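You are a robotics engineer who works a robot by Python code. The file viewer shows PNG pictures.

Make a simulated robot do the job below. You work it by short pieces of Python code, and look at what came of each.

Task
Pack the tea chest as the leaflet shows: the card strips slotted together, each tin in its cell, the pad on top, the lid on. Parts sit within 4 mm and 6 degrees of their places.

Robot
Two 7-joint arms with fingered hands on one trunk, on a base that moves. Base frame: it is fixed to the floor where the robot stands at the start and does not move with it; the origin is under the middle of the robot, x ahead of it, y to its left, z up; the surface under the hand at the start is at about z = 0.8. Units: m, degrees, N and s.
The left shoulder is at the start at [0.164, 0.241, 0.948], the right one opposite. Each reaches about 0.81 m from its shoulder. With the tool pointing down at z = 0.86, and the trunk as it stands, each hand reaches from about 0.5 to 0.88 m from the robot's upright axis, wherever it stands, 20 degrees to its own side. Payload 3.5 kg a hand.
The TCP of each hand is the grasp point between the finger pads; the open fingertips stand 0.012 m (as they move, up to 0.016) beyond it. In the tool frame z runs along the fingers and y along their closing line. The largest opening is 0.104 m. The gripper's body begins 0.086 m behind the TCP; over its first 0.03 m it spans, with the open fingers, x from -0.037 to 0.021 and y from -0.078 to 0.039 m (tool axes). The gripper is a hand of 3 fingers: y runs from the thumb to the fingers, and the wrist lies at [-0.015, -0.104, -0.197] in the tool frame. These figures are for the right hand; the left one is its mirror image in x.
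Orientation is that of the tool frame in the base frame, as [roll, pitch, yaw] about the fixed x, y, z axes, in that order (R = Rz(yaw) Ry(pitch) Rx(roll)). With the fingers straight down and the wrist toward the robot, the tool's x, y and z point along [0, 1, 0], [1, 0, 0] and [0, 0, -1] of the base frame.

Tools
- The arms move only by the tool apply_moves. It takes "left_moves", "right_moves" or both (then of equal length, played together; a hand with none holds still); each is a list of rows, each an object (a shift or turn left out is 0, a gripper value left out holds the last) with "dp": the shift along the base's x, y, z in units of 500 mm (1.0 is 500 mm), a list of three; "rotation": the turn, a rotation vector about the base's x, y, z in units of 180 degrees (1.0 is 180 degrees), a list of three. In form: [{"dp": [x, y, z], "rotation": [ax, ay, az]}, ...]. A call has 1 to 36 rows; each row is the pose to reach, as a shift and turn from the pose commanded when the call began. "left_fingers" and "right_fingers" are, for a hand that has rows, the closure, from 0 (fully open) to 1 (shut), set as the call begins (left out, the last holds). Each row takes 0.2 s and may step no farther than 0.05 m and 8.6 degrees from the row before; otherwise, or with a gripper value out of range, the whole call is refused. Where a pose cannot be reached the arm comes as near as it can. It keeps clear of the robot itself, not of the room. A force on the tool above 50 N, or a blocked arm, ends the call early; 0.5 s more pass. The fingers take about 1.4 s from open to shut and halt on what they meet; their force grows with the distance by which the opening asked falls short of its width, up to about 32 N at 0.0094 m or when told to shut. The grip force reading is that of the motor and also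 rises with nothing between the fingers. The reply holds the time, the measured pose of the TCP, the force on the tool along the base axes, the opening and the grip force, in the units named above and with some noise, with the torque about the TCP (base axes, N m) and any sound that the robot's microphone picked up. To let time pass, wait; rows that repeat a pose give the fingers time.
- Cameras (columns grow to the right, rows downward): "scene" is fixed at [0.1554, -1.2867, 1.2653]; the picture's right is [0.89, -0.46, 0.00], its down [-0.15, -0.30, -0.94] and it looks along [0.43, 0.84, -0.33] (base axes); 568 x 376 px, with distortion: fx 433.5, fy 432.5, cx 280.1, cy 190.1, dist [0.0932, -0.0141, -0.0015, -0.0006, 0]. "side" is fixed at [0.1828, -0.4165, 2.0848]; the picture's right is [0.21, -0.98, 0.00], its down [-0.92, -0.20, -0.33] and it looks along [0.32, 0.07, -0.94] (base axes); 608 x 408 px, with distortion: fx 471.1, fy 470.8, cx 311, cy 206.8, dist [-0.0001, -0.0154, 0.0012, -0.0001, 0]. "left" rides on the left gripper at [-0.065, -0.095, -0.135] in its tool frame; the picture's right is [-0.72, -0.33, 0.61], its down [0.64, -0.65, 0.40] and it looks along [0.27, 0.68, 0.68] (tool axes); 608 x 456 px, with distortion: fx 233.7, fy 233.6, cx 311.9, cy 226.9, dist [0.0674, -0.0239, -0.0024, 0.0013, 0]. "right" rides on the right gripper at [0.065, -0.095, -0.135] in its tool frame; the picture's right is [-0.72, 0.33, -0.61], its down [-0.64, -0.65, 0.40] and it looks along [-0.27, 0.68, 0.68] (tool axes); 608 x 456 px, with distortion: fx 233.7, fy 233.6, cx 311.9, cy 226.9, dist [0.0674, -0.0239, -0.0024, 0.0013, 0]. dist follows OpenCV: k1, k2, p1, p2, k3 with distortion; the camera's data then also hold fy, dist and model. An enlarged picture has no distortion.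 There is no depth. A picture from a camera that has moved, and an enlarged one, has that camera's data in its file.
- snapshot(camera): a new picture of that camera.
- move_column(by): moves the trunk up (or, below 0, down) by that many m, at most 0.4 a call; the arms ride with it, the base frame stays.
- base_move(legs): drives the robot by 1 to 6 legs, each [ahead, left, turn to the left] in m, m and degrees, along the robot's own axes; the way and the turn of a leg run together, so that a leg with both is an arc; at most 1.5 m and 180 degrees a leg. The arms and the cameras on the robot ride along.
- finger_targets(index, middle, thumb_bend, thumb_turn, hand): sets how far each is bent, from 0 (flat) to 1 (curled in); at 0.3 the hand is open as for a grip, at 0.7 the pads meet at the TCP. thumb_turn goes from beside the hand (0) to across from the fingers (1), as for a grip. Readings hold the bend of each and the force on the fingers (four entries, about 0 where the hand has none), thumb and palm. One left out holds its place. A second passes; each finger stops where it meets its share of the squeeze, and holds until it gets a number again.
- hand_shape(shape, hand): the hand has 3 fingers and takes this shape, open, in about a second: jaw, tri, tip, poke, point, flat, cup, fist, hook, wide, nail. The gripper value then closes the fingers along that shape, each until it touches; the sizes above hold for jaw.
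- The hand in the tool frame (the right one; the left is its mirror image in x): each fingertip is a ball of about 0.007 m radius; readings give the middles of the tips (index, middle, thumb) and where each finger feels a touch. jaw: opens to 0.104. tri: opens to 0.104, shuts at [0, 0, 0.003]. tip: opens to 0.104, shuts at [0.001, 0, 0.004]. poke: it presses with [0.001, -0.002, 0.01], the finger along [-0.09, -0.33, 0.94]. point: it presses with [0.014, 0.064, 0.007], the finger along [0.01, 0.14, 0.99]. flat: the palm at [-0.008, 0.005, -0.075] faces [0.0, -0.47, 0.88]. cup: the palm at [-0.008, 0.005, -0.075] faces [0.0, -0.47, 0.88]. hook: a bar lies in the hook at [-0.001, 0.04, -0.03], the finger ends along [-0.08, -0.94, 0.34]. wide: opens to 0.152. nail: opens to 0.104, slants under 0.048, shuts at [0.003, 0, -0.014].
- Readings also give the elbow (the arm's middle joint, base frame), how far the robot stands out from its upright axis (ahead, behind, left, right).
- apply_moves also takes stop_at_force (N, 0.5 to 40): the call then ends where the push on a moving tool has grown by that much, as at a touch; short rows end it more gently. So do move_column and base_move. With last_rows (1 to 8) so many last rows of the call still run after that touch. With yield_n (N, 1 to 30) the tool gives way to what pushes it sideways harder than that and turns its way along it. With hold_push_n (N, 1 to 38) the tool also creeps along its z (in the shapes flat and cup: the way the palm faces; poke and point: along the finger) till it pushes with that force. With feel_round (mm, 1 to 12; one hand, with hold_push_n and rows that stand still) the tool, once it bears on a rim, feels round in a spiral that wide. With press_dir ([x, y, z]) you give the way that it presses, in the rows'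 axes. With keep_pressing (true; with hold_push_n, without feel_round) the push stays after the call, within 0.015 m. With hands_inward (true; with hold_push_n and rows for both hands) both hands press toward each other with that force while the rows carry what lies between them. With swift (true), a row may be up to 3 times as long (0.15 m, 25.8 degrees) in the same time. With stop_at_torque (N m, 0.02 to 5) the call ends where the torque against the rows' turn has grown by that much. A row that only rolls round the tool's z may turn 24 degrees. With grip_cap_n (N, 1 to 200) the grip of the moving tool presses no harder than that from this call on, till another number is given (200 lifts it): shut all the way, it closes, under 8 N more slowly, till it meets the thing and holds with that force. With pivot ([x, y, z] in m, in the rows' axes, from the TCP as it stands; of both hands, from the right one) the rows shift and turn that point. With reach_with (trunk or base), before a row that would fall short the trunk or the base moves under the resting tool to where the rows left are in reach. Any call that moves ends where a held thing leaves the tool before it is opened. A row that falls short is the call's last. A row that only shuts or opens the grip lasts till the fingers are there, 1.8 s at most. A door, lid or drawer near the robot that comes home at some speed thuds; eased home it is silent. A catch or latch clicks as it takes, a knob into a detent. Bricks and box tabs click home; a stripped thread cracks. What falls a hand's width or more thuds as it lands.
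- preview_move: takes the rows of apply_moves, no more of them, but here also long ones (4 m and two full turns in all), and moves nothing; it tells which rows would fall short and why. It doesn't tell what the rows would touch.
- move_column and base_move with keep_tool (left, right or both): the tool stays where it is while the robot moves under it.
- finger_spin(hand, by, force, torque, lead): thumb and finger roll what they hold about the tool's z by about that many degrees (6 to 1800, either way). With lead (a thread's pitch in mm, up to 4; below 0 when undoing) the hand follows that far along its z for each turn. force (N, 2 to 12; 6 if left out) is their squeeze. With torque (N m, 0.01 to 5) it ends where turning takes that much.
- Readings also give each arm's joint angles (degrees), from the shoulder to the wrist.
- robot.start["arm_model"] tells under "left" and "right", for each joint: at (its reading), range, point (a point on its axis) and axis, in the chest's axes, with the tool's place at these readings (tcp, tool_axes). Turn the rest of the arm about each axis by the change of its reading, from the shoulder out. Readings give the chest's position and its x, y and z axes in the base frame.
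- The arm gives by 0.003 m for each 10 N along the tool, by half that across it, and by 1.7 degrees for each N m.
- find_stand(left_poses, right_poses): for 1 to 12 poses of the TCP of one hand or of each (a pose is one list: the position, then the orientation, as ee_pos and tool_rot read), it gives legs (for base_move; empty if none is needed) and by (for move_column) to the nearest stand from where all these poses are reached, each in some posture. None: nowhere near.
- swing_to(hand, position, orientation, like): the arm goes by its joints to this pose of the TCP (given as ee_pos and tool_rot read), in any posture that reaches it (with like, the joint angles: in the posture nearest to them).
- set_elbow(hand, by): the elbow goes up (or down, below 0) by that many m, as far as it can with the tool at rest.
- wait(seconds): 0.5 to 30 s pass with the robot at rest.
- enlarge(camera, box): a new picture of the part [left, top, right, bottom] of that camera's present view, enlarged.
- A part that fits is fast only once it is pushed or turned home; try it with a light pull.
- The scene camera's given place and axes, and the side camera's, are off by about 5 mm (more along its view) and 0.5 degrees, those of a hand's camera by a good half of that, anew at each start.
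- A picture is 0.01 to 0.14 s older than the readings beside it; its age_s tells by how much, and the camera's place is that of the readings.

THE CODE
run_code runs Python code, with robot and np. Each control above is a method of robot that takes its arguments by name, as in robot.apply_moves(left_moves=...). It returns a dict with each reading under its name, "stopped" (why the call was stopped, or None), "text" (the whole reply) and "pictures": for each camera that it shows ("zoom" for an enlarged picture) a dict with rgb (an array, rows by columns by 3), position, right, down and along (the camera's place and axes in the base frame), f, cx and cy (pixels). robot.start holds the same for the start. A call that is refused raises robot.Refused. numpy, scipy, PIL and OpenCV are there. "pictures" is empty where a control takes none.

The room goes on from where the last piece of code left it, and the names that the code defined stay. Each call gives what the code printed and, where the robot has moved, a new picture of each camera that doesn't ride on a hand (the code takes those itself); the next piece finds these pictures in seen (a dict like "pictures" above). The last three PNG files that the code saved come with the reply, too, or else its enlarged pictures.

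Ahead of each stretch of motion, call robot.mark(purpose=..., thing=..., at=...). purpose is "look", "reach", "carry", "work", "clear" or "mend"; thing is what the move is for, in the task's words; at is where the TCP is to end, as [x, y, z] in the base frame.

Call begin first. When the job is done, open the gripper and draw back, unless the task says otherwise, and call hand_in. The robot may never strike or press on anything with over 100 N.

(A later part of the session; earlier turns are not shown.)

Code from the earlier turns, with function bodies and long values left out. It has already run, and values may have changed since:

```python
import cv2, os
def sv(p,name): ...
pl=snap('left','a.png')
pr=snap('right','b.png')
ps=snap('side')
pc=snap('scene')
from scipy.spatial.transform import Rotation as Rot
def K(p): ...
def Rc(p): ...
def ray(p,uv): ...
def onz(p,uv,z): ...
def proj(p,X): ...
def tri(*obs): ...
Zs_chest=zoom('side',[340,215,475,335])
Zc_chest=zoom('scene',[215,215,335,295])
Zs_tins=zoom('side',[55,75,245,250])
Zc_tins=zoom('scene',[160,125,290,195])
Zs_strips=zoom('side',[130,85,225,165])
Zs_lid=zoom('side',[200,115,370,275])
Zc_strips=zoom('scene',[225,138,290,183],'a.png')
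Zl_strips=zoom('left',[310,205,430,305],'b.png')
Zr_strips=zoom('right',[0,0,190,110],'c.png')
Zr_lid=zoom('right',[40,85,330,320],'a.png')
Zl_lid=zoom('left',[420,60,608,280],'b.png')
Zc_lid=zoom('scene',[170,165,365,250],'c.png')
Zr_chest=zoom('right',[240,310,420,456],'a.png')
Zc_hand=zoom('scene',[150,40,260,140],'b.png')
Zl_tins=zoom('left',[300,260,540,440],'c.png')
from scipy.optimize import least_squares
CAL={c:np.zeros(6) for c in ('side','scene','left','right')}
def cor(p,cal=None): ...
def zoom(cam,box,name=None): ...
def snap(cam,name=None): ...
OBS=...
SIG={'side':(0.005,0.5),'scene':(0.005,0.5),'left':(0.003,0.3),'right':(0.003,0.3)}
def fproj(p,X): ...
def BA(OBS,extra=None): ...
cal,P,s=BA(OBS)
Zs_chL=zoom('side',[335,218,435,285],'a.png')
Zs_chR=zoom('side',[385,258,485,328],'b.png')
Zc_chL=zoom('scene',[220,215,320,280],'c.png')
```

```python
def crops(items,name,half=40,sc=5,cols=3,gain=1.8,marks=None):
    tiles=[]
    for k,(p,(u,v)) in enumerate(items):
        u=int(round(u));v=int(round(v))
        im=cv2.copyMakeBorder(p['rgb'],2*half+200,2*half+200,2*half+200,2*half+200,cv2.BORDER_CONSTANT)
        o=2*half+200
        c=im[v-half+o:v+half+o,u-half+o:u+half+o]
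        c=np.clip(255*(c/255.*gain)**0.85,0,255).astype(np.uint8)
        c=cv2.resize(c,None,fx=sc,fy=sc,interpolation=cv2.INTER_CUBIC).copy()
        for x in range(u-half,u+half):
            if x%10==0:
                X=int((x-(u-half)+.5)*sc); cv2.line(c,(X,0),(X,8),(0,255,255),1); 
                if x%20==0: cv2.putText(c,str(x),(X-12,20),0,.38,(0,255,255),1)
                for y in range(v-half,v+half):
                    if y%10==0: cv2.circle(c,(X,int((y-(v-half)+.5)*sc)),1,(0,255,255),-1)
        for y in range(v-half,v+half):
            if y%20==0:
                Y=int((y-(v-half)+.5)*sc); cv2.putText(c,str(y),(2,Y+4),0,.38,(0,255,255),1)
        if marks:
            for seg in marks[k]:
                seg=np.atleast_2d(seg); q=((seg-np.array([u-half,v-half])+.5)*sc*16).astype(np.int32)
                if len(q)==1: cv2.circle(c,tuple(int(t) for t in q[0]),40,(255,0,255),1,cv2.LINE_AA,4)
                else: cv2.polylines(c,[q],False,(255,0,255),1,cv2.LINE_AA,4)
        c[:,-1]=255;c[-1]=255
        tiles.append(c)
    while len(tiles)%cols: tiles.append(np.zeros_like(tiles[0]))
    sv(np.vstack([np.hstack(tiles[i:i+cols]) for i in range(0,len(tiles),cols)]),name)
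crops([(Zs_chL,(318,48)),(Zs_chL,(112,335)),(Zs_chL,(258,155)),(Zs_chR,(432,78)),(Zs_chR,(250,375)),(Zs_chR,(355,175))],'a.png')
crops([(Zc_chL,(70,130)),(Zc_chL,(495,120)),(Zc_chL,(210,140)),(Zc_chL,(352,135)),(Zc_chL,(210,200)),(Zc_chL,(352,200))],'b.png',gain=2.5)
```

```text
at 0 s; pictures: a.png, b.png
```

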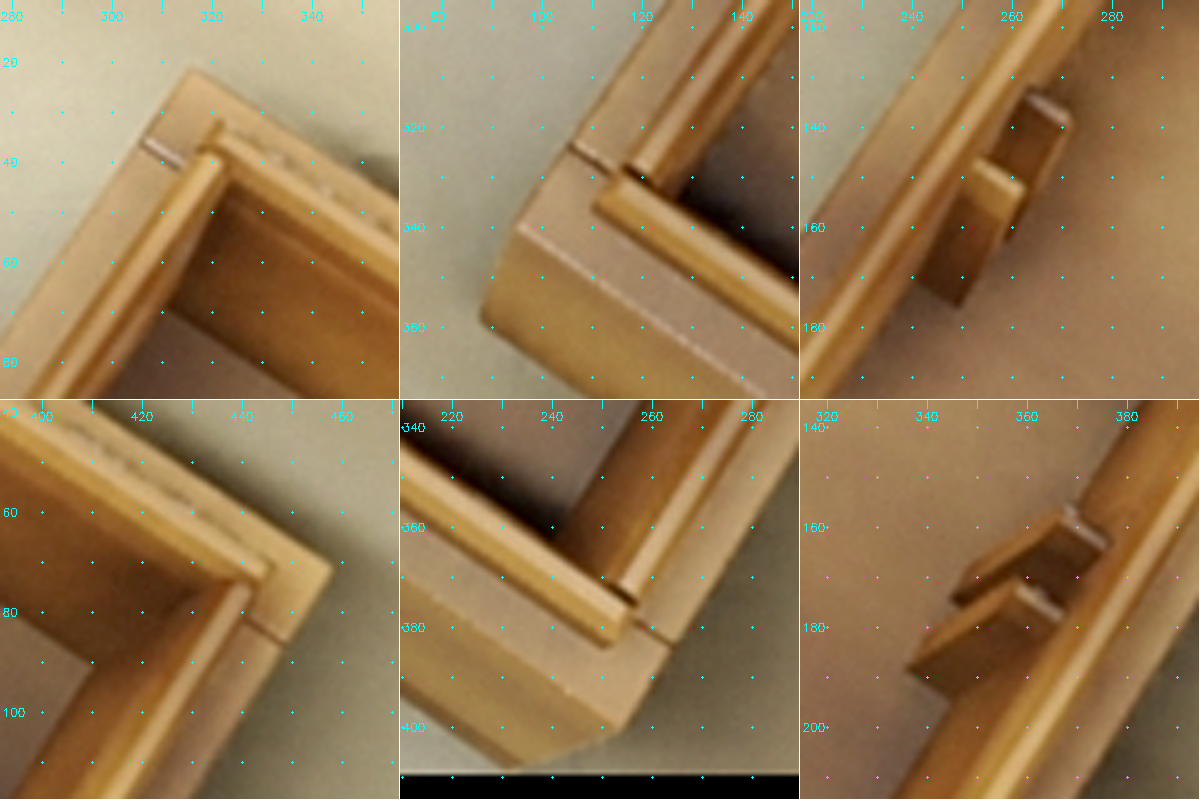

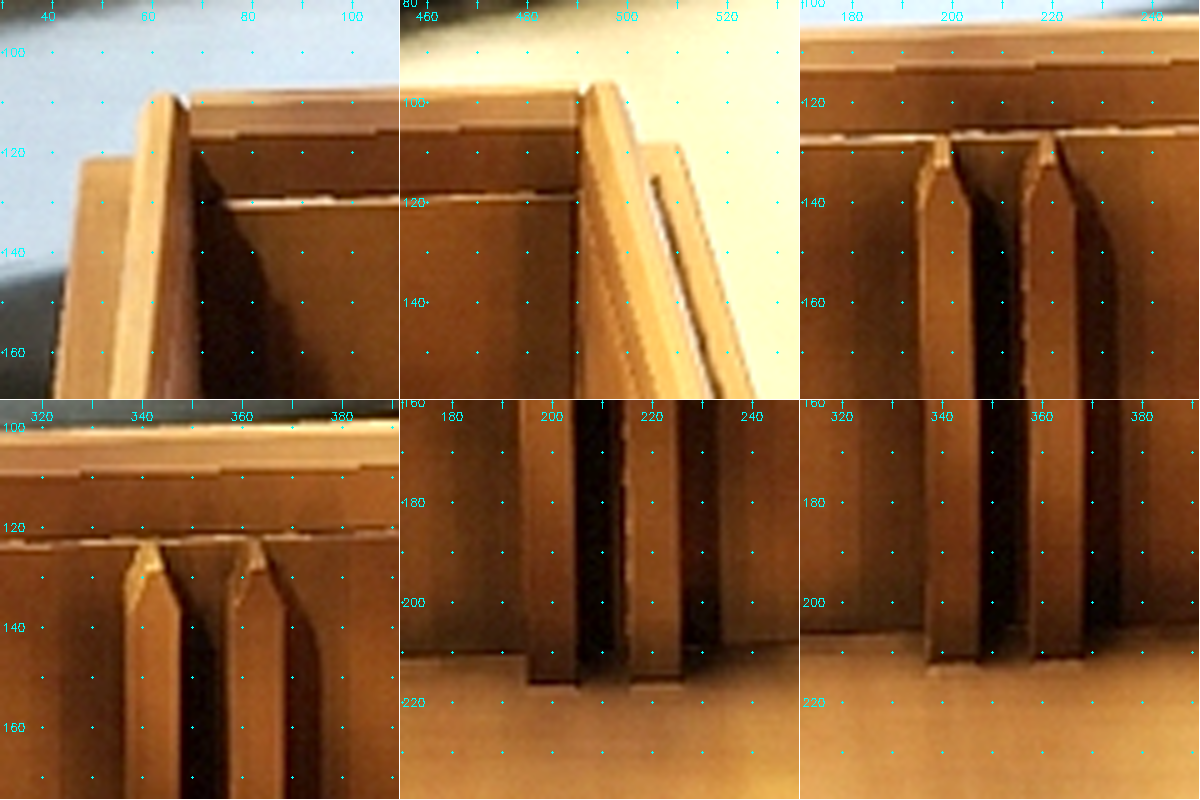

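```python
# chest frame: u = depth (to the back), v = to the left
def chest_pts(x):
    cx,cy,th,A,B,a,b,zw,zl,zf,zt,lip,g,gs,gl,zg=x
    U=np.array([np.cos(th),np.sin(th),0]);V=np.array([-np.sin(th),np.cos(th),0])
    f=lambda u,v,z: np.array([cx,cy,z])+u*U+v*V
    return [(Zs_chL,(316,21.3),f(B,A,zw)),(Zc_chL,(510.5,108.5),f(B,A,zw)),(Zs_chL,(95,340),f(-B,A,zw)),(Zc_chL,(46,121.5),f(-B,A,zw)),
     (Zs_chR,(458,71.5),f(B,-A,zw)),(Zs_chR,(253.5,400.5),f(-B,-A,zw)),(Zs_chL,(87.5,358.5),f(-B,A,zt)),
     (Zs_chL,(311,69),f(b,a,zf)),(Zs_chR,(410,90.5),f(b,-a,zf)),(Zc_chL,(490.5,118.5),f(b,a,zw)),(Zc_chL,(69,131),f(-b,a,zw)),(Zc_chL,(490,201),f(b,a,zf)),
     (Zs_chL,(319.5,35),f(b+lip/2,a+lip,zl)),(Zc_chL,(496,96.5),f(b+lip/2,a+lip,zl)),(Zs_chL,(114,331.5),f(-b-lip/2,a+lip,zl)),(Zc_chL,(63,108.5),f(-b-lip/2,a+lip,zl)),
     (Zs_chR,(443,72.5),f(b+lip/2,-a-lip,zl)),(Zs_chR,(254,378),f(-b-lip/2,-a-lip,zl)),
     (Zc_chL,(198,131),f(-g-gs,a-gl,zg)),(Zc_chL,(219,130.5),f(-g+gs,a-gl,zg)),(Zc_chL,(342.5,127),f(g-gs,a-gl,zg)),(Zc_chL,(363.5,126.5),f(g+gs,a-gl,zg)),
     (Zc_chL,(200,216.5),f(-g-gs,a-gl,zf)),(Zc_chL,(221,216),f(-g+gs,a-gl,zf)),(Zc_chL,(342,212),f(g-gs,a-gl,zf)),(Zc_chL,(363,211.5),f(g+gs,a-gl,zf)),
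     (Zs_chL,(271,138),f(g+gs,a-gl,zg)),(Zs_chL,(262,151),f(g-gs,a-gl,zg)),(Zs_chR,(368,156),f(g+gs,-a+gl,zg)),(Zs_chR,(358,171.5),f(g-gs,-a+gl,zg))]
x0=np.array([.485,-.61,np.radians(-23.7),.118,.089,.11,.081,.838,.848,.803,.797,.003,.028,.004,.005,.838])
s=least_squares(lambda x:np.concatenate([fproj(cor(p),X)-uv for p,uv,X in chest_pts(x)]),x0,x_scale=0.003)
for n,v in zip('cx,cy,th,A,B,a,b,zw,zl,zf,zt,lip,g,gs,gl,zg'.split(','),s.x): print(n,round(np.degrees(v) if n=='th' else v,4),end='; ')
print(); print(np.round(s.fun.reshape(-1,2),1).tolist())
CH=s.x.copy()
# tin size
q=cor(Zc_strips); d=np.linalg.norm(P['green_far']-q['position']); 
print('tin dia', np.linalg.norm(onz(q,(159,176),.859)-onz(q,(272,176),.859)), 'body', 109/113)
for z in (.795,.80,.805): print(z,fproj(q,np.r_[P['green_far'][:2],z]-0.022*np.array([.39,.92,0])))
print('strip bottom',[fproj(q,np.r_[P['L1r'][:2],z]) for z in (.80,.803,.806)])
for n in ('L1','L2','S1','S2','S3'):
    a,b=P[n+'l'],P[n+'r']; print(n,(a+b)/2,np.linalg.norm(a-b),np.degrees(np.arctan2(-(a-b)[0],(a-b)[1])))
# shelf
Zc_shelf=zoom('scene',[250,0,568,200],'a.png'); Zs_shelf=zoom('side',[180,0,608,280],'b.png')
```

```text
cx 0.4833; cy -0.6086; th -23.5632; A 0.1176; B 0.0903; a 0.109; b 0.0818; zw 0.8432; zl 0.8508; zf 0.8072; zt 0.7969; lip 0.0033; g 0.0277; gs 0.0041; gl 0.0048; zg 0.8439; 
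[[1.4, -1.6], [-1.3, 0.1], [-0.4, -1.9], [0.1, 0.3], [-0.0, -1.0], [-0.9, -0.7], [-0.7, -0.3], [0.6, -1.4], [-0.2, -0.5], [-0.3, 0.5], [-1.7, 0.1], [-1.6, 0.8], [2.2, -1.9], [-2.3, 0.9], [1.0, -2.4], [-0.4, 1.1], [2.0, -0.1], [0.2, -0.3], [-0.4, 0.2], [-0.2, 0.1], [-0.9, 0.1], [-0.9, -0.0], [-0.4, -0.1], [-0.5, -0.2], [-0.3, 0.1], [-0.6, -0.1], [1.3, -1.2], [0.4, 0.0], [-0.3, 0.8], [0.6, -0.1]]
tin dia 0.04615658204047797 body 0.9646017699115044
0.795 [219.1334 344.0712]
0.8 [218.8224 332.4285]
0.805 [218.5106 320.7589]
strip bottom [array([437.8071, 284.4878]), array([437.7733, 277.7322]), array([437.7396, 270.9676])]
L1 [0.8407 0.1305 0.8376] 0.2165661722007397 -15.97621205647776
L2 [0.8102 0.1386 0.8386] 0.2159076005833132 -15.683985076164229
S1 [0.7821 0.1477 0.8339] 0.16086106411554527 -14.813288534902986
S2 [0.749  0.1548 0.8409] 0.16569948917946659 -16.86986232679862
S3 [0.7201 0.1632 0.8381] 0.16408302215589318 -16.064303342882532
at 0 s; pictures: a.png, b.png
```

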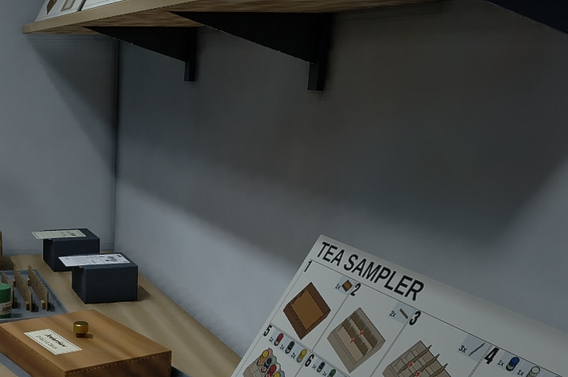

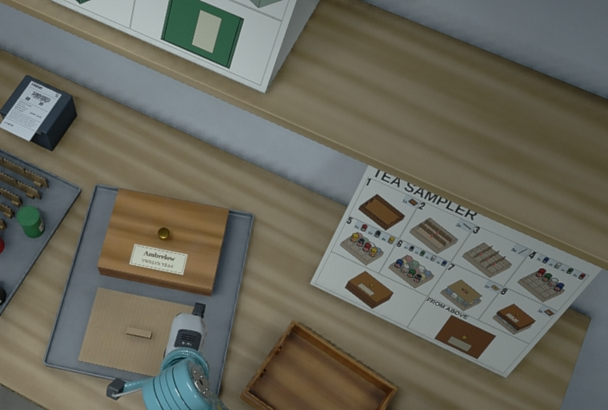

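```python
CC=np.array([CH[0],CH[1],0]); TH=np.degrees(CH[2])
def UV(th): t=np.radians(th); return np.array([np.cos(t),np.sin(t),0]),np.array([-np.sin(t),np.cos(t),0])
U,V=UV(TH); PIT=0.0554
def cpos(u,v,z): return CC+u*U+v*V+np.array([0,0,z])
def pose(p,yaw): return [float(x) for x in p]+[180.,0.,float(90+yaw)]
poses=[pose([.8407,.1305,.83],-16),pose([.72,.163,.83],-16),pose(cpos(.0277,0,.835),TH),pose(cpos(-.0277,0,.89),TH),
 pose(cpos(0,-PIT,.835),TH-90),pose(cpos(0,PIT,.89),TH-90),pose([.7712,.2795,.85],20),pose([.56,.315,.85],40),pose([.481,.087,.85],20),
 pose(cpos(PIT,-1.5*PIT,.855),TH-53),pose(cpos(-PIT,1.5*PIT,.93),TH-53),pose([.7295,-.25,.865],0)]
r=robot.find_stand(right_poses=poses); print(r['text'])
r=robot.find_stand(right_poses=poses[:6]); print(r['text'])
r=robot.find_stand(right_poses=poses[6:]); print(r['text'])
r=robot.find_stand(left_poses=poses); print(r['text'])
# shelf edge
print(tri((cor(Zc_shelf),(23,29)),(cor(pl),(82,198))))
for z in (1.2,1.3,1.35,1.4): print(z,onz(cor(Zs_shelf),(0,22),z),onz(cor(Zs_shelf),(607,270),z), onz(cor(Zc_shelf),(23,32),z))
print('leaflet',tri((cor(Zc_shelf),(321,235)),(cor(Zs_shelf),(371,160))), onz(cor(Zs_shelf),(311,283),.80), onz(cor(Zs_shelf),(507,377),.80))
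```

```text
legs: [[0.075, -0.225, 0.0], [0.0, 0.0, 60.0]]
by: 0.0
legs: [[0.15, 0.0, 0.0], [0.0, 0.0, 30.0]]
by: 0.1
legs: [[0.075, -0.225, 0.0], [0.0, 0.0, 60.0]]
by: 0.0
legs: [[0.15, -0.075, 0.0], [0.0, 0.0, -90.0]]
by: 0.2
(array([0.9583, 0.4348, 1.3236]), [0.0074, 0.0074])
1.2 [0.8979 0.0549 1.2   ] [ 0.6575 -0.9315  1.2   ] [-0.9698 -3.7048  1.2   ]
1.3 [0.8177 0.0018 1.3   ] [ 0.6043 -0.8737  1.3   ] [0.7807 0.0558 1.3   ]
1.35 [ 0.7775 -0.0247  1.35  ] [ 0.5776 -0.8449  1.35  ] [1.6559 1.9361 1.35  ]
1.4 [ 0.7374 -0.0513  1.4   ] [ 0.551 -0.816  1.4  ] [2.5312 3.8164 1.4   ]
leaflet (array([ 0.8562, -0.6035,  1.0633]), [0.0004, 0.0004]) [ 0.7122 -0.565   0.8   ] [ 0.5977 -0.972   0.8   ]
at 0 s; pictures: scene, side
```

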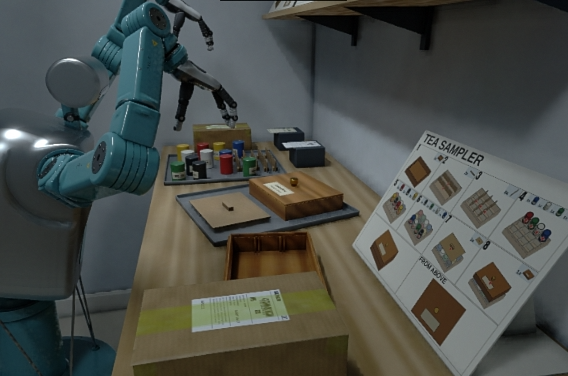

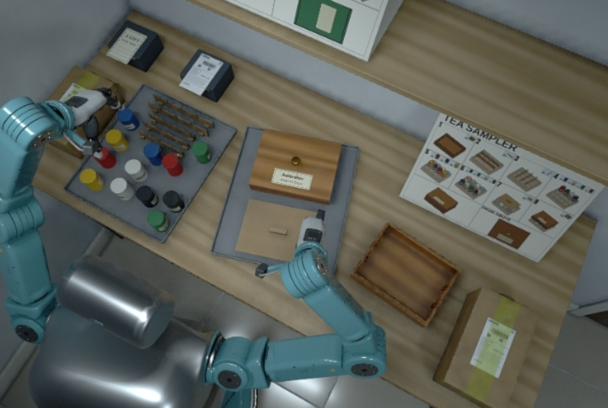

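```python
AM=robot.start['arm_model']
def rodr(a,t):
    Kx=np.array([[0,-a[2],a[1]],[a[2],0,-a[0]],[-a[1],a[0],0]]); return np.eye(3)+np.sin(t)*Kx+(1-np.cos(t))*Kx@Kx
ARM={}
for h in ('left','right'):
    m=AM[h]; ax=np.array(m['axis']); ax/=np.linalg.norm(ax,axis=1)[:,None]
    u,_,vt=np.linalg.svd(np.array(m['tool_axes']).T)
    ARM[h]=dict(q0=np.radians(m['at']),lim=np.radians(m['range']),pt=np.array(m['point']),ax=ax,tcp=np.array(m['tcp']),R=u@vt)
def fk(h,q):
    m=ARM[h]; R=np.eye(3); t=np.zeros(3); pts=[];axs=[]
    for i in range(7):
        pts.append(R@m['pt'][i]+t); axs.append(R@m['ax'][i])
        Ri=rodr(m['ax'][i],q[i]-m['q0'][i]); t=R@(m['pt'][i]-Ri@m['pt'][i])+t; R=R@Ri
    return R@m['tcp']+t,R@m['R'],np.array(pts),np.array(axs)
def Rtool(yaw,rpy=None): return Rot.from_euler('xyz',[180,0,90+yaw] if rpy is None else rpy,degrees=True).as_matrix()
def ik(h,p,R,q,marg=3,it=60):
    lim=ARM[h]['lim']+np.radians([marg,-marg]); q=np.clip(q,lim[:,0],lim[:,1])
    for k in range(it):
        x,Rr,pts,axs=fk(h,q); e=np.r_[p-x,0.3*cv2.Rodrigues(R@Rr.T)[0].ravel()]
        if np.linalg.norm(e)<2e-4: break
        J=np.vstack([np.cross(axs,x-pts).T,0.3*axs.T]); free=np.ones(7,bool)
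        for _ in range(3):
            Jf=J*free; dq=Jf.T@np.linalg.solve(Jf@Jf.T+4e-4*np.eye(6),e)
            bad=free&(((q<=lim[:,0]+1e-6)&(dq<0))|((q>=lim[:,1]-1e-6)&(dq>0)))
            if not bad.any(): break
            free&=~bad
        dq*=min(1,0.4/np.abs(dq).max()); q=np.clip(q+dq,lim[:,0],lim[:,1])
    return q,np.linalg.norm(e)
def chestT(bx,by,hd,cx=0.146,cz=0.9553,pitch=23.9):
    Rb=Rot.from_euler('z',hd,degrees=True).as_matrix()
    return np.array([bx,by,0])+Rb@np.array([cx,0,cz]),Rb@Rot.from_euler('y',pitch,degrees=True).as_matrix()
def solve(h,T,p,yaw,q=None,marg=3):
    c,Rch=T; q=ARM[h]['q0'] if q is None else q
    return ik(h,Rch.T@(np.array(p)-c),Rch.T@Rtool(yaw),q,marg)
e0=onz(cor(ps),(35,195),.797); e1=onz(cor(ps),(430,408),.797); nrm=np.cross(e0-e1,[0,0,1]); nrm/=np.linalg.norm(nrm); print('table normal',nrm,np.degrees(np.arctan2(nrm[1],nrm[0])),e0@nrm)
TG=[('L1',[.8407,.1305,.83],-16),('L1up',[.8407,.1305,.90],-16),('S3',[.72,.163,.83],-16),('Lback',cpos(.0277,0,.835),TH),('Lfront',cpos(-.0277,0,.89),TH),
 ('Sr',cpos(0,-PIT,.835),TH-90),('Sl',cpos(0,PIT,.89),TH-90),('bluefar',[.7712,.2795,.85],30),('yel',[.56,.315,.85],45),('green',[.481,.087,.85],30),
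 ('tinBR',cpos(PIT,-1.5*PIT,.855),TH-53),('tinFL',cpos(-PIT,1.5*PIT,.93),TH-53),('lid',[.7295,-.25,.865],0),('pad',[.528,-.245,.82],0)]
import time
t0=time.time()
for st in [(0,0,0),(0.075,-0.225,60),(0.15,0,30),(0.1,0,0),(0.12,0.05,0),(0.1,-0.05,15),(0.1,-0.1,30)]:
    T=chestT(*st); out=[]
    for n,p,y in TG:
        q,e=solve('right',T,p,y); out.append(f'{n}:{e*1000:.0f}')
    print(st,' '.join(out))
print(time.time()-t0)
print(fk('right',ARM['right']['q0'])[2])
Zc_body=zoom('scene',[0,60,260,376],'a.png')
```

```text
table normal [ 0.9651 -0.2617  0.    ] -15.172805928595118 0.346335240564693
(0, 0, 0) L1:95 L1up:103 S3:58 Lback:0 Lfront:0 Sr:4 Sl:23 bluefar:123 yel:78 green:0 tinBR:0 tinFL:55 lid:0 pad:0
(0.075, -0.225, 60) L1:0 L1up:0 S3:0 Lback:100 Lfront:155 Sr:0 Sl:197 bluefar:0 yel:0 green:0 tinBR:0 tinFL:230 lid:0 pad:117
(0.15, 0, 30) L1:0 L1up:0 S3:0 Lback:0 Lfront:17 Sr:6 Sl:46 bluefar:0 yel:0 green:57 tinBR:0 tinFL:96 lid:0 pad:87
(0.1, 0, 0) L1:38 L1up:47 S3:16 Lback:0 Lfront:0 Sr:0 Sl:0 bluefar:80 yel:95 green:0 tinBR:0 tinFL:118 lid:0 pad:59
(0.12, 0.05, 0) L1:0 L1up:7 S3:0 Lback:0 Lfront:0 Sr:0 Sl:0 bluefar:24 yel:11 green:0 tinBR:0 tinFL:0 lid:0 pad:63
(0.1, -0.05, 15) L1:0 L1up:2 S3:0 Lback:0 Lfront:0 Sr:0 Sl:0 bluefar:15 yel:1 green:0 tinBR:0 tinFL:0 lid:0 pad:99
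(0.1, -0.1, 30) L1:0 L1up:0 S3:0 Lback:14 Lfront:46 Sr:38 Sl:32 bluefar:0 yel:0 green:0 tinBR:0 tinFL:84 lid:0 pad:123
1.5861592292785645
[[ 0.02   -0.1735  0.    ]
 [ 0.02   -0.2405  0.    ]
 [ 0.0311 -0.3254  0.0292]
 [ 0.0568 -0.5143  0.1245]
 [ 0.0564 -0.4836  0.2129]
 [ 0.0485 -0.3701  0.3642]
 [ 0.0965 -0.3701  0.3375]]
at 0 s; pictures: a.png
```

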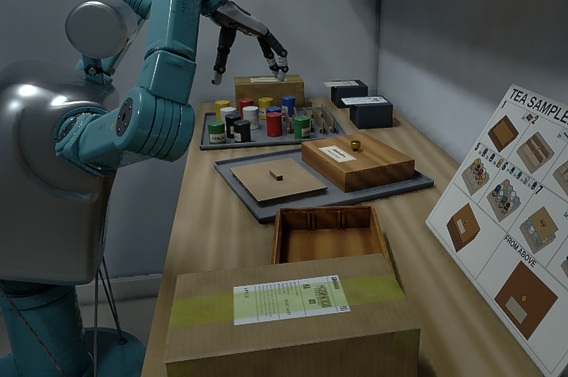

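```python
ST=robot.start
def row(dp,rv=(0,0,0)): return {'dp':[float(x)/0.5 for x in dp],'rotation':[float(x)/180 for x in rv]}
p0=np.array(ST['right_ee_pos'])
for tgt in ([0.80,-0.24,0.86],[0.84,-0.24,0.86],[0.87,-0.24,0.86],[0.80,-0.24,1.5],[0.72,-0.24,1.5],[0.76,-0.24,1.3],[0.82,-0.24,1.3],[0.82,-0.24,1.1],[0.45,-0.24,0.86]):
    r=robot.preview_move(right_moves=[row(np.array(tgt)-p0)]); print(tgt,r['text'],'| own',solve('right',chestT(0,0,0),tgt,0,marg=0)[1])
```

```text
[0.8, -0.24, 0.86] every row is in reach
right fingertips at the last pose, as now bent (base frame): [[0.859, -0.234, 0.857], [0.86, -0.251, 0.856], [0.742, -0.24, 0.858]] | own 2.5116639921132537e-05
[0.84, -0.24, 0.86] every row is in reach
right fingertips at the last pose, as now bent (base frame): [[0.899, -0.234, 0.857], [0.9, -0.251, 0.856], [0.782, -0.24, 0.858]] | own 0.00017167286832621157
[0.87, -0.24, 0.86] right hand would fall short: row 1 (row 1: the arm is stretched; short by 0.037 m and 0.0 degrees; no clear posture reaches the last pose from here; it does with the base 0.1 m ahead and 0.0 to the left; it does with the tool turned by [0.0, -30.0, 0.0] degrees about the base axes; with reach_with the robot looks for a place from which the rows are in reach)
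right fingertips at the last pose, as now bent (base frame): [[0.929, -0.234, 0.857], [0.93, -0.251, 0.856], [0.812, -0.24, 0.858]] | own 0.030619169035853294
[0.8, -0.24, 1.5] right hand would fall short: row 1 (row 1: joint 1 at its end (1 is at the shoulder); short by 0.35 m and 0.0 degrees; no clear posture reaches the last pose from here; it does with the base 0.45 m ahead and 0.0 to the left and the trunk moved by 0.3; with reach_with the robot looks for a place from which the rows are in reach)
right fingertips at the last pose, as now bent (base frame): [[0.859, -0.234, 1.497], [0.86, -0.251, 1.496], [0.742, -0.24, 1.498]] | own 0.29689159638381196
[0.72, -0.24, 1.5] right hand would fall short: row 1 (row 1: joint 1, 6 at its end (1 is at the shoulder); short by 0.345 m and 0.0 degrees; no clear posture reaches the last pose from here; it does with the base 0.3 m ahead and 0.0 to the left and the trunk moved by 0.3; with reach_with the robot looks for a place from which the rows are in reach)
right fingertips at the last pose, as now bent (base frame): [[0.779, -0.234, 1.497], [0.78, -0.251, 1.496], [0.662, -0.24, 1.498]] | own 0.2905111613916225
[0.76, -0.24, 1.3] right hand would fall short: row 1 (row 1: the arm is stretched; short by 0.168 m and 0.0 degrees; no clear posture reaches the last pose from here; it does with the base 0.2 m ahead and 0.0 to the left and the trunk moved by 0.15; with reach_with the robot looks for a place from which the rows are in reach)
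right fingertips at the last pose, as now bent (base frame): [[0.819, -0.234, 1.297], [0.82, -0.251, 1.296], [0.702, -0.24, 1.298]] | own 0.1344552926283219
[0.82, -0.24, 1.3] right hand would fall short: row 1 (row 1: the arm is stretched; short by 0.214 m and 0.0 degrees; no clear posture reaches the last pose from here; it does with the base 0.2 m ahead and 0.0 to the left and the trunk moved by 0.3; with reach_with the robot looks for a place from which the rows are in reach)
right fingertips at the last pose, as now bent (base frame): [[0.879, -0.234, 1.297], [0.88, -0.251, 1.296], [0.762, -0.24, 1.298]] | own 0.1700039751341798
[0.82, -0.24, 1.1] right hand would fall short: row 1 (row 1: the arm is stretched; short by 0.085 m and 0.0 degrees; no clear posture reaches the last pose from here; it does with the base 0.2 m ahead and 0.0 to the left; it does with the tool turned by [0.0, -30.0, 0.0] degrees about the base axes; with reach_with the robot looks for a place from which the rows are in reach)
right fingertips at the last pose, as now bent (base frame): [[0.879, -0.234, 1.097], [0.88, -0.251, 1.096], [0.762, -0.24, 1.098]] | own 0.06250370037620684
[0.45, -0.24, 0.86] right hand would fall short: row 1 (row 1: joint 4 at its end (1 is at the shoulder); short by 0.041 m and 0.0 degrees; the last pose is in reach with the trunk moved by 0.15 m; with reach_with the robot looks for a place from which the rows are in reach)
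right fingertips at the last pose, as now bent (base frame): [[0.509, -0.234, 0.857], [0.51, -0.251, 0.856], [0.392, -0.24, 0.858]] | own 0.01792681658871735
at 0 s; pictures: scene, side
```

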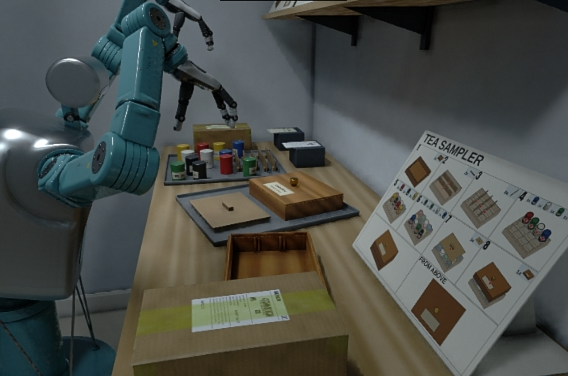

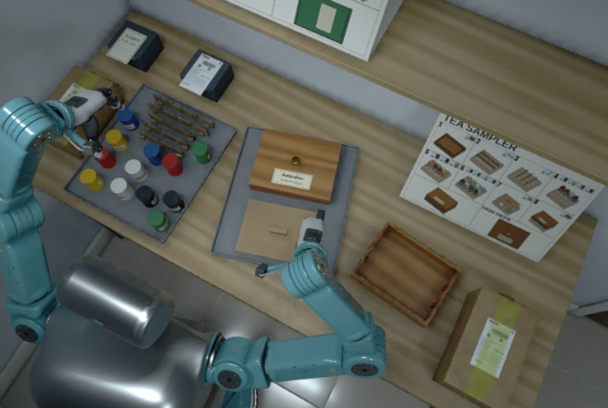

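```python
import re
def trunk_msg(tgt):
    t=robot.preview_move(right_moves=[row(np.array(tgt)-p0)])['text'].split('\n')[0]
    if 'every row' in t: return 0.0
    m=re.search(r'in reach with the trunk moved by (-?[\d.]+\d)',t)
    return float(m.group(1)) if m else None
for z in (1.0,1.1,1.2,1.3):
    print(z,[(x,trunk_msg([x,-0.24,z])) for x in (0.6,0.64,0.67,0.70,0.73,0.76,0.79)])
```

```text
1.0 [(0.6, 0.0), (0.64, 0.0), (0.67, 0.0), (0.7, 0.0), (0.73, 0.0), (0.76, 0.0), (0.79, 0.0)]
1.1 [(0.6, 0.0), (0.64, 0.0), (0.67, 0.0), (0.7, 0.0), (0.73, 0.0), (0.76, None), (0.79, None)]
1.2 [(0.6, 0.0), (0.64, 0.0), (0.67, 0.05), (0.7, 0.15), (0.73, None), (0.76, None), (0.79, None)]
1.3 [(0.6, 0.2), (0.64, 0.3), (0.67, 0.25), (0.7, 0.4), (0.73, None), (0.76, None), (0.79, None)]
at 0 s; pictures: scene, side
```

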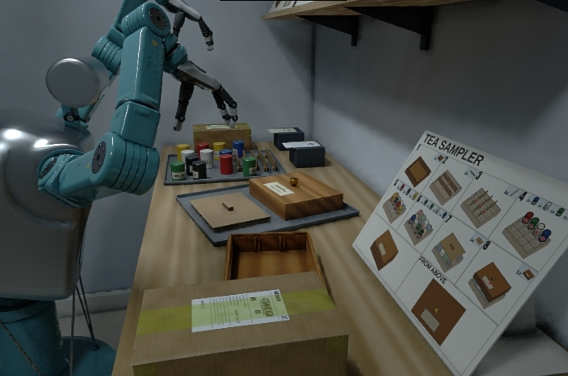

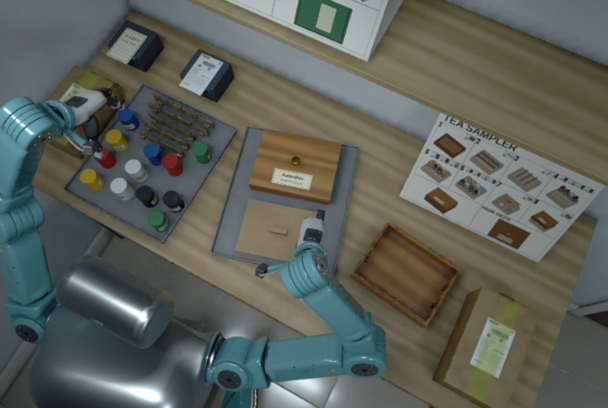

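```python
def trunkT(bx,by,hd,up):
    pit=23.9*max(0,1-up/0.4); return chestT(bx,by,hd,0.36*np.sin(np.radians(pit)),0.9553+up,pit)
def margin(h,q):
    lim=ARM[h]['lim'].copy(); lim[3,0]=np.radians(15)
    return np.degrees(np.minimum(q-lim[:,0],lim[:,1]-q))
def ikopt(h,T,p,R,q,it=40):
    c,Rch=T; p=Rch.T@(np.array(p)-c); R=Rch.T@R; lim=ARM[h]['lim']
    q,e=ik(h,p,R,q,1,40)
    if e>1e-3: return q,e
    for k in range(it):
        x,Rr,pts,axs=fk(h,q); J=np.vstack([np.cross(axs,x-pts).T,0.3*axs.T]); n=np.linalg.svd(J)[2][-1]
        c_=lambda q: np.exp(-margin(h,q)/8).sum()
        st=0.08*n; 
        if c_(q+st)>c_(q-st): st=-st
        if c_(q+st)>=c_(q): break
        q2,e2=ik(h,p,R,q+st,1,5)
        if e2>1e-3: break
        q,e=q2,e2
    return q,e
TG=[('L1',[.8407,.1305,.83],-16),('L1up',[.8407,.1305,.90],-16),('S3',[.72,.163,.83],-16),('bluefar',[.7712,.2795,.90],30),('yel',[.56,.315,.85],45),('green',[.481,.087,.85],30),
 ('pad',[.528,-.245,.82],0),('mid',[.6,-.25,.96],-20),('Lfront',cpos(-.0277,0,.89),TH),('tinFL',cpos(-PIT,1.5*PIT,.93),TH-53),
 ('Sl',cpos(0,PIT,.89),TH-90),('Sr',cpos(0,-PIT,.835),TH-90),('tinBR',cpos(PIT,-1.5*PIT,.855),TH-53)]
def score(st,verbose=False):
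    T=trunkT(*st); q=np.radians([110,40,-60,70,60,-70,20]); out=[]
    for n,p,y in TG:
        q,e=ikopt('right',T,p,Rtool(y),q); m=margin('right',q).min() if e<1e-3 else -e*1000
        out.append(m)
        if verbose: print(n,np.round(np.degrees(q)),round(m),'elbow',T[0]+T[1]@fk('right',q)[2][3])
    return np.array(out)
t0=time.time(); res=[]
tn=np.array([-nrm[1],nrm[0],0])
for up in (0.1,0.18,0.26):
  for adv in (0.09,0.14):
    for lat in (-0.08,0,0.08):
      for hd in (0,15,30,45):
        b=adv*nrm+lat*tn; sc=score((b[0],b[1],hd,up)); res.append((sc.min(),up,adv,lat,hd,sc))
res.sort(key=lambda r:-r[0])
for r in res[:14]: print(np.round(r[:5],2),np.round(r[5]))
print(time.time()-t0)
```

```text
[ 1.12  0.26  0.09  0.08 30.  ] [35. 42. 34. 42. 41.  2.  9.  1. 42. 14. 29. 45. 20.]
[-14.49   0.26   0.14   0.08  15.  ] [  8.  24.  25.  12.  17.  10.   4. -14.  28.  -6. -11.  40.  41.]
[-28.37   0.26   0.09  -0.08  45.  ] [-27.  -6. -28. -22.  34.  17.   1. -20. -13.   4.  18.  18.  12.]
[-33.18   0.1    0.09   0.08   0.  ] [-16. -17.   9. -33.   1.   6. -31.  11.  25.  15.  27.  36.  44.]
[-33.28   0.18   0.14   0.08   0.  ] [-18. -12.   7. -33.  -9.   9. -27.   2.  22.   8.  32.  43.  44.]
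[-37.78   0.18   0.09   0.    15.  ] [-37. -32.  12. -38.   6.  16. -25.   4.  10.   5.  29.  34.  31.]
[-40.04   0.26   0.14   0.08  30.  ] [ 42.  37.  31.  43.  36.  -6.   3. -40.   9.   7.  23.  44.  47.]
[-41.19   0.26   0.09   0.08  15.  ] [-31.  -9. -41. -11.  20.  13.  11.   8.  29. -14.  -6.  49.  48.]
[-41.53   0.18   0.09   0.08  15.  ] [ 25.  28.  30.  18.  22.  -6. -17.   2.  18. -42. -23.  35.  34.]
[-44.76   0.26   0.14   0.    30.  ] [ 11.  29.  32.  16.  22.  13. -11. -45.  -5.   2.  22.  25.  25.]
[-45.91   0.18   0.09   0.    30.  ] [ 30.  35.  32.  29.  30.   2. -46. -25.  26. -27.  16.  25.  29.]
[-46.18   0.26   0.09   0.    45.  ] [ 36.  41.  34.  44.  48.   3.   4. -22. -46.   4.  28.  11.  38.]
[-47.74   0.18   0.09   0.08   0.  ] [-42. -35.   4. -48.   1.  13.   4.  13.  31.  18.  12.  44.  53.]
[-48.85   0.26   0.09   0.08  45.  ] [ 45.  39.  31.  54.  33. -40.  12.   1.   1.   4.  30. -49.   3.]
26.0864360332489
at 0 s; pictures: none, as the robot has not moved
```

```python
for h in ('right','left'):
    x,R,pts,axs=fk(h,np.zeros(7)); print(x); print(R); print(np.c_[pts,axs])
```

```text
[-0.0152 -0.2254 -0.8004]
[[-0.0001  0.7987 -0.6017]
 [ 1.      0.0001 -0.    ]
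 [ 0.     -0.6017 -0.7987]]
[[ 0.02   -0.1735  0.      0.     -1.      0.    ]
 [ 0.02   -0.2405  0.     -1.      0.     -0.0001]
 [ 0.02   -0.2405 -0.0905  0.0001 -0.     -1.    ]
 [ 0.0487 -0.2405 -0.3017  0.0001 -1.      0.    ]
 [ 0.0201 -0.2405 -0.3907  0.0001 -0.0001 -1.    ]
 [ 0.02   -0.2405 -0.58    0.0002 -1.      0.0001]
 [ 0.0201 -0.2405 -0.635   0.0001 -0.     -1.    ]]
[-0.0154  0.2254 -0.8004]
[[ 0.      0.7987 -0.6018]
 [ 1.     -0.0001 -0.    ]
 [-0.0001 -0.6018 -0.7987]]
[[ 0.02    0.1735  0.      0.     -1.      0.    ]
 [ 0.02    0.2405  0.      1.      0.      0.    ]
 [ 0.02    0.2405 -0.0905  0.      0.      1.    ]
 [ 0.0487  0.2405 -0.3016 -0.0001 -1.      0.    ]
 [ 0.02    0.2405 -0.3907 -0.0001 -0.      1.    ]
 [ 0.0199  0.2405 -0.58   -0.0001 -1.      0.    ]
 [ 0.0199  0.2404 -0.635  -0.      0.      1.    ]]
at 0 s; pictures: none, as the robot has not moved
```

```python
import warnings; warnings.filterwarnings('ignore')
S0=np.array([0.02,-0.2405,0]); E0=np.array([0.0287,0,-0.3017]); W0=np.array([0,0,-0.58]); TCP0=np.array([-0.0352,0.0151,-0.2204]); R0=fk('right',np.zeros(7))[1]
LIM=np.degrees(ARM['right']['lim'])
PS=np.radians(np.arange(0,360,4.))
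def allik(T,p,R):
    c,Rch=T; p=Rch.T@(np.array(p)-c); R=Rch.T@R; Rh=R@R0.T; w=p-Rh@TCP0-S0; d=np.linalg.norm(w)
    l1=np.linalg.norm(E0); l2=np.linalg.norm(W0-E0)
    if d>=0.58 or d<0.05: return np.zeros((0,7)),np.zeros((0,3)),d
    off=np.arctan2(.0287,.3017)+np.arctan2(.0287,.2783)
    q4=np.pi-np.arccos((l1*l1+l2*l2-d*d)/(2*l1*l2))+off
    R4=rodr(np.array([0,-1.,0]),q4); w0=E0+R4@(W0-E0)
    Ra=Rot.align_vectors([w],[w0])[0]
    Rs=Rot.from_rotvec(PS[:,None]*w/d)*Ra
    e=Rs.as_euler('YXZ'); qs=-e
    qs2=np.c_[qs[:,0]+np.pi,np.pi-qs[:,1],qs[:,2]+np.pi]
    Rw=(Rs*Rot.from_matrix(R4)).inv()*Rot.from_matrix(Rh); qw=-Rw.as_euler('ZYZ')
    qw2=np.c_[qw[:,0]+np.pi,-qw[:,1],qw[:,2]+np.pi]
    Q=np.vstack([np.c_[a,np.full(len(PS),q4),b] for a in (qs,qs2) for b in (qw,qw2)])
    Q=(np.degrees(Q)+180)%360-180
    El=np.tile(c+(S0+Rs.apply(E0))@Rch.T,(4,1))
    return Q,El,d
def best(T,p,yaw,sign=-1,R=None):
    Q,El,d=allik(T,p,Rtool(yaw) if R is None else R)
    if not len(Q): return -(d-0.57)*1000,None,None
    lim=LIM.copy(); lim[3,0]=20
    m=np.minimum(Q-lim[:,0],lim[:,1]-Q).min(1)
    m=np.where((Q[:,5]*sign>0)&(Q[:,1]<90),m,-99); m=np.minimum(m,(El[:,2]-0.93)*400)
    i=m.argmax(); return m[i],Q[i],El[i]
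m,q,el=best(chestT(0,0,0),ST['right_ee_pos'],0); print(m,q,el, chestT(0,0,0)[0]+chestT(0,0,0)[1]@fk('right',np.radians(q))[0])
TG=[('L1',[.8407,.1305,.83],-16),('L1up',[.8407,.1305,.90],-16),('S3',[.72,.163,.83],-16),('bluefar',[.7712,.2795,.90],30),('yel',[.56,.315,.85],45),('green',[.481,.087,.85],30),
 ('pad',[.528,-.245,.82],0),('mid',[.68,-.25,.94],-20),('Lfront',cpos(-.0277,0,.89),TH),('tinFL',cpos(-PIT,1.5*PIT,.93),TH-53),
 ('Sl',cpos(0,PIT,.89),TH-90),('Sr',cpos(0,-PIT,.835),TH-90),('tinBR',cpos(PIT,-1.5*PIT,.855),TH-53)]
t0=time.time(); res=[]
for up in (0,0.1,0.2,0.3,0.4):
  for adv in (0.03,0.08,0.13):
    for lat in (-0.08,0,0.08,0.16):
      for hd in (-15,0,15,30,45):
        b=adv*nrm+lat*tn; T=trunkT(b[0],b[1],hd,up); sc=np.array([best(T,p,y)[0] for n,p,y in TG]); res.append((np.delete(sc,6).min(),up,adv,lat,hd,sc))
res.sort(key=lambda r:-r[0])
print([t[0] for t in TG])
for r in res[:20]: print(np.round(r[:5],2),np.round(r[5]))
print(time.time()-t0)
```

```text
0.8614780977344196 [ 162.4034   70.1186  -73.91    107.9653  102.9115 -114.1385   41.1884] [ 0.2435 -0.5148  1.0487] [ 0.4418 -0.3552  1.0721]
['L1', 'L1up', 'S3', 'bluefar', 'yel', 'green', 'pad', 'mid', 'Lfront', 'tinFL', 'Sl', 'Sr', 'tinBR']
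[ 8.78  0.3   0.13  0.   45.  ] [28. 41. 37. 36. 42. 11.  8.  9. 31. 13. 37. 35. 39.]
[ 8.19  0.3   0.13  0.08 30.  ] [28. 41. 36. 38. 35.  8. 12. 14. 41. 20. 42. 35. 39.]
[ 6.2   0.3   0.13  0.16 15.  ] [24. 38. 37. 30. 31.  6. 19. 24. 42. 31. 46. 30.  7.]
[ 5.03  0.2   0.08  0.   30.  ] [10. 20. 35. 13. 30.  5. -5. 15. 35.  9. 34. 38. 43.]
[ 3.41  0.2   0.08 -0.08 45.  ] [ 9. 20. 35.  8. 41.  7. -8. 11. 27.  3. 28. 45. 49.]
[ 2.79  0.    0.13 -0.08 30.  ] [ 30.  28.  26.  11.  15.  10. -30.   3.   7.   5.  16.  27.  35.]
[ 1.57  0.    0.13  0.   15.  ] [ 21.  18.  19.   2.   5.   8. -26.   6.  15.   8.  21.  32.  36.]
[ 1.07  0.2   0.13  0.   30.  ] [ 32.  37.  32.  29.  26.   3. -12.   4.  30.   1.  24.  40.  45.]
[ 0.28  0.3   0.13  0.08 45.  ] [46. 41. 32. 56. 40.  0. 13. 11. 27. 28. 43. 37. 16.]
[ 0.04  0.2   0.13  0.08 15.  ] [27. 30. 28. 19. 19.  0. -6. 11. 39. 10. 34. 43. 44.]
[-2.11  0.1   0.03 -0.08 45.  ] [ 24.  23.  30.  19.  47.  -2. -11.  20.  20.  15.  38.  53.  51.]
[-2.44  0.    0.03  0.16  0.  ] [18. 10. 27.  8. 20. -2.  4. 22. 25. 32. 35. 37. 13.]
[-2.63  0.2   0.13  0.16  0.  ] [16. 19. 23. 11. 14. -3.  4. 22. 40. 23. 34. 49. 37.]
[-3.11  0.1   0.03  0.08 15.  ] [16. 15. 34. 17. 28. -3. -1. 27. 32. 26. 42. 52. 41.]
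[-3.14  0.1   0.03  0.   30.  ] [24. 23. 32. 21. 38. -3. -8. 17. 26. 19. 42. 54. 53.]
[-3.95  0.2   0.13 -0.08 45.  ] [ 31.  37.  31.  27.  36.   6. -15.   0.  20.  -4.  18.  37.  46.]
[-4.06  0.    0.03 -0.08 45.  ] [33. 29. 24. 30. 37. -4. -9. 26.  3. 27. 35. 29. 19.]
[-4.16  0.    0.03  0.08 15.  ] [34. 26. 30. 22. 28. -4. -4. 11. 20. 33. 39. 35. 34.]
[-4.34  0.2   0.03  0.   45.  ] [30. 36. 35. 37. 46. -4.  4. 22. 31. 24. 48. 38. 32.]
[-4.55  0.    0.03  0.   30.  ] [35. 30. 27. 31. 38. -5. -8. 17. 12. 28. 38. 33. 29.]
5.458728790283203
at 0 s; pictures: none, as the robot has not moved
```

```python
TG=[('L1',[.8407,.1305,.83],[-16]),('L1up',[.8407,.1305,.90],[-16]),('S3',[.72,.163,.83],[-16]),('bluefar',[.7712,.2795,.90],[0,30]),('yel',[.56,.315,.85],[0,30]),('green',[.481,.087,.85],[-45,-20,0]),
 ('pad',[.528,-.245,.82],[0]),('mid',[.68,-.25,.94],[-20]),('Lfront',cpos(-.0277,0,.89),[TH]),('tinFL',cpos(-PIT,1.5*PIT,.93),[TH-53]),
 ('Sl',cpos(0,PIT,.89),[TH-90]),('Sr',cpos(0,-PIT,.835),[TH-90]),('tinBR',cpos(PIT,-1.5*PIT,.855),[TH-53])]
t0=time.time(); res=[]
for up in (0.1,0.15,0.2,0.25,0.3,0.35):
  for adv in (0.0,0.03,0.06,0.09,0.12):
    for lat in (-0.04,0.02,0.08,0.14):
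      for hd in (0,10,20,30,40):
        b=adv*nrm+lat*tn; T=trunkT(b[0],b[1],hd,up); sc=np.array([max(best(T,p,y)[0] for y in ys) for n,p,ys in TG]); res.append((min(np.delete(sc,6).min(),sc[6]+8),up,adv,lat,hd,sc))
res.sort(key=lambda r:-r[0])
print([t[0] for t in TG])
for r in res[:25]: print(np.round(r[:5],2),np.round(r[5]))
print(time.time()-t0)
```

```text
['L1', 'L1up', 'S3', 'bluefar', 'yel', 'green', 'pad', 'mid', 'Lfront', 'tinFL', 'Sl', 'Sr', 'tinBR']
[14.34  0.3   0.12  0.08 30.  ] [24. 38. 38. 36. 32. 14. 13. 16. 41. 21. 43. 37. 36.]
[14.05  0.3   0.12  0.14 20.  ] [24. 38. 38. 34. 30. 15. 18. 23. 41. 29. 47. 33. 14.]
[13.64  0.3   0.12  0.08 40.  ] [44. 42. 35. 54. 39. 14. 14. 14. 32. 26. 38. 41. 23.]
[12.27  0.3   0.12  0.02 40.  ] [21. 36. 37. 31. 35. 14.  9. 12. 33. 15. 36. 32. 41.]
[12.17  0.35  0.12  0.08 40.  ] [22. 40. 41. 39. 41. 20. 19. 21. 35. 30. 37. 32. 12.]
[11.65  0.2   0.06  0.08 20.  ] [12. 22. 37. 22. 27. 12.  4. 24. 41. 22. 46. 44. 40.]
[11.57  0.25  0.12  0.08 20.  ] [20. 32. 33. 24. 21. 12.  4. 15. 43. 15. 40. 39. 40.]
[11.3   0.25  0.09  0.08 40.  ] [46. 41. 33. 55. 37. 11.  9. 15. 31. 28. 43. 36. 19.]
[10.94  0.3   0.09  0.08 40.  ] [35. 46. 38. 47. 42. 14. 17. 20. 34. 30. 36. 33. 11.]
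[ 9.55  0.1   0.    0.08 20.  ] [17. 15. 35. 20. 34. 10.  4. 28. 33. 33. 52. 43. 26.]
[ 9.39  0.25  0.06  0.08 30.  ] [21. 33. 38. 34. 39.  9. 11. 24. 44. 27. 47. 37. 25.]
[ 9.21  0.25  0.12  0.14 20.  ] [44. 42. 33. 39. 31.  9.  8. 16. 44. 25. 48. 39. 26.]
[ 9.03  0.2   0.    0.02 40.  ] [ 9. 20. 38. 24. 44. 10. 10. 31. 37. 30. 47. 29. 21.]
[ 8.86  0.25  0.06  0.02 40.  ] [20. 32. 37. 31. 43.  9.  8. 20. 39. 21. 40. 28. 39.]
[ 8.6   0.25  0.12  0.08 40.  ] [43. 37. 30. 52. 35. 12.  6.  9. 29. 24. 45. 42. 29.]
[ 8.52  0.25  0.12  0.14 10.  ] [20. 29. 31. 20. 19.  9. 10. 22. 38. 24. 40. 46. 32.]
[ 8.49  0.25  0.12  0.08 30.  ] [44. 40. 33. 44. 33.  8.  3. 10. 38. 18. 42. 30. 40.]
[ 8.32  0.25  0.12  0.14 30.  ] [43. 38. 31. 53. 34.  8. 10. 13. 34. 30. 40. 35.  9.]
[ 8.13  0.25  0.09  0.02 40.  ] [33. 42. 35. 39. 40.  8.  3. 13. 34. 16. 40. 36. 38.]
[ 8.12  0.2   0.12  0.14 20.  ] [41. 38. 30. 42. 29.  8.  1. 12. 36. 24. 47. 38. 32.]
[ 8.11  0.15  0.03  0.08 20.  ] [17. 21. 36. 23. 31.  8.  3. 28. 37. 26. 49. 47. 35.]
[ 7.88  0.1   0.03  0.14 10.  ] [29. 28. 36. 25. 27.  8.  5. 33. 34. 35. 45. 38. 17.]
[ 7.83  0.2   0.03  0.02 40.  ] [27. 34. 36. 35. 41.  8.  5. 23. 33. 25. 46. 36. 33.]
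[ 7.53  0.2   0.06  0.14 10.  ] [ 8. 19. 34. 20. 24.  9. 11. 32. 43. 31. 43. 36. 18.]
[ 7.5   0.2   0.09  0.14 10.  ] [27. 31. 33. 23. 22.  8.  6. 24. 44. 26. 42. 46. 31.]
20.355989456176758
at 0 s; pictures: none, as the robot has not moved
```

```python
def show(r,h='right',full=False):
    global LAST
    LAST=r
    if full: print(r['text']); return
    print('t',r['time_s'],'stop:',r['stopped'],'| pos',r[h+'_ee_pos'],'rot',r[h+'_tool_rot'],'F',r[h+'_ft_force'],'w',r[h+'_grip_width'],'gf',r[h+'_finger_force'],'q',np.round(r[h+'_joint angles']).astype(int).tolist())
robot.mark(purpose='reach',thing='long card strip',at=[0.8407,0.1305,0.89])
r=robot.move_column(by=0.22,keep_tool='right'); show(r,full=True)
```

```text
time_s: 3.9
left_ee_pos: [0.4559, 0.0982, 1.5044]
left_tool_rot: [170.9, 0.1, 90.1]
left_ft_force: [-0.4, -0.7, 0.4]
left_torque: [0.0, 0.02, 0.02]
left_grip_width: 0.1037
left_finger_force: 0.1
left_shape: jaw
left_bend: [0.3, 0.3, 0.3, 0.97]
left_finger forces: [0.0, 0.0, 0.0, 0.0, 0.0, 0.0]
left_fingertips: [[-0.006, 0.0583, 0.0041], [0.0113, 0.059, 0.0039], [0.0001, -0.0593, 0.0025]]
left_joint angles: [157.7, -3.6, -60.1, 21.6, 67.1, -112.3, 24.1]
left_elbow: [0.2178, 0.1976, 1.4403]
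right_ee_pos: [0.4419, -0.3555, 1.0715]
right_tool_rot: [180.0, -0.1, 90.0]
right_ft_force: [-0.4, 0.3, -0.6]
right_torque: [0.0, -0.02, 0.01]
right_grip_width: 0.1037
right_finger_force: 0.1
right_shape: jaw
right_bend: [0.3, 0.3, 0.3, 0.97]
right_finger forces: [0.0, 0.0, 0.0, 0.0, 0.1, 0.0]
right_fingertips: [[0.0063, 0.0581, 0.0029], [-0.0114, 0.0591, 0.0039], [0.0004, -0.0586, 0.0023]]
right_joint angles: [124.5, 84.7, -96.1, 127.5, 78.4, -77.0, 44.1]
right_elbow: [0.1271, -0.5388, 1.1954]
trunk travel left (down, up): [-0.27, 0.484]
robot x, y, heading: [-0.0015, 0.0016, 0.1]
stands out: [0.528, 0.24, 0.3, 0.604]
chest position: [0.0551, -0.0008, 1.1761]
chest axes: [[0.9883, 0.0, -0.1523], [0.0, 1.0, 0.0001], [0.1523, -0.0001, 0.9883]]
the left hand was carried 0.103 m aside
at 4 s; pictures: scene, side
```

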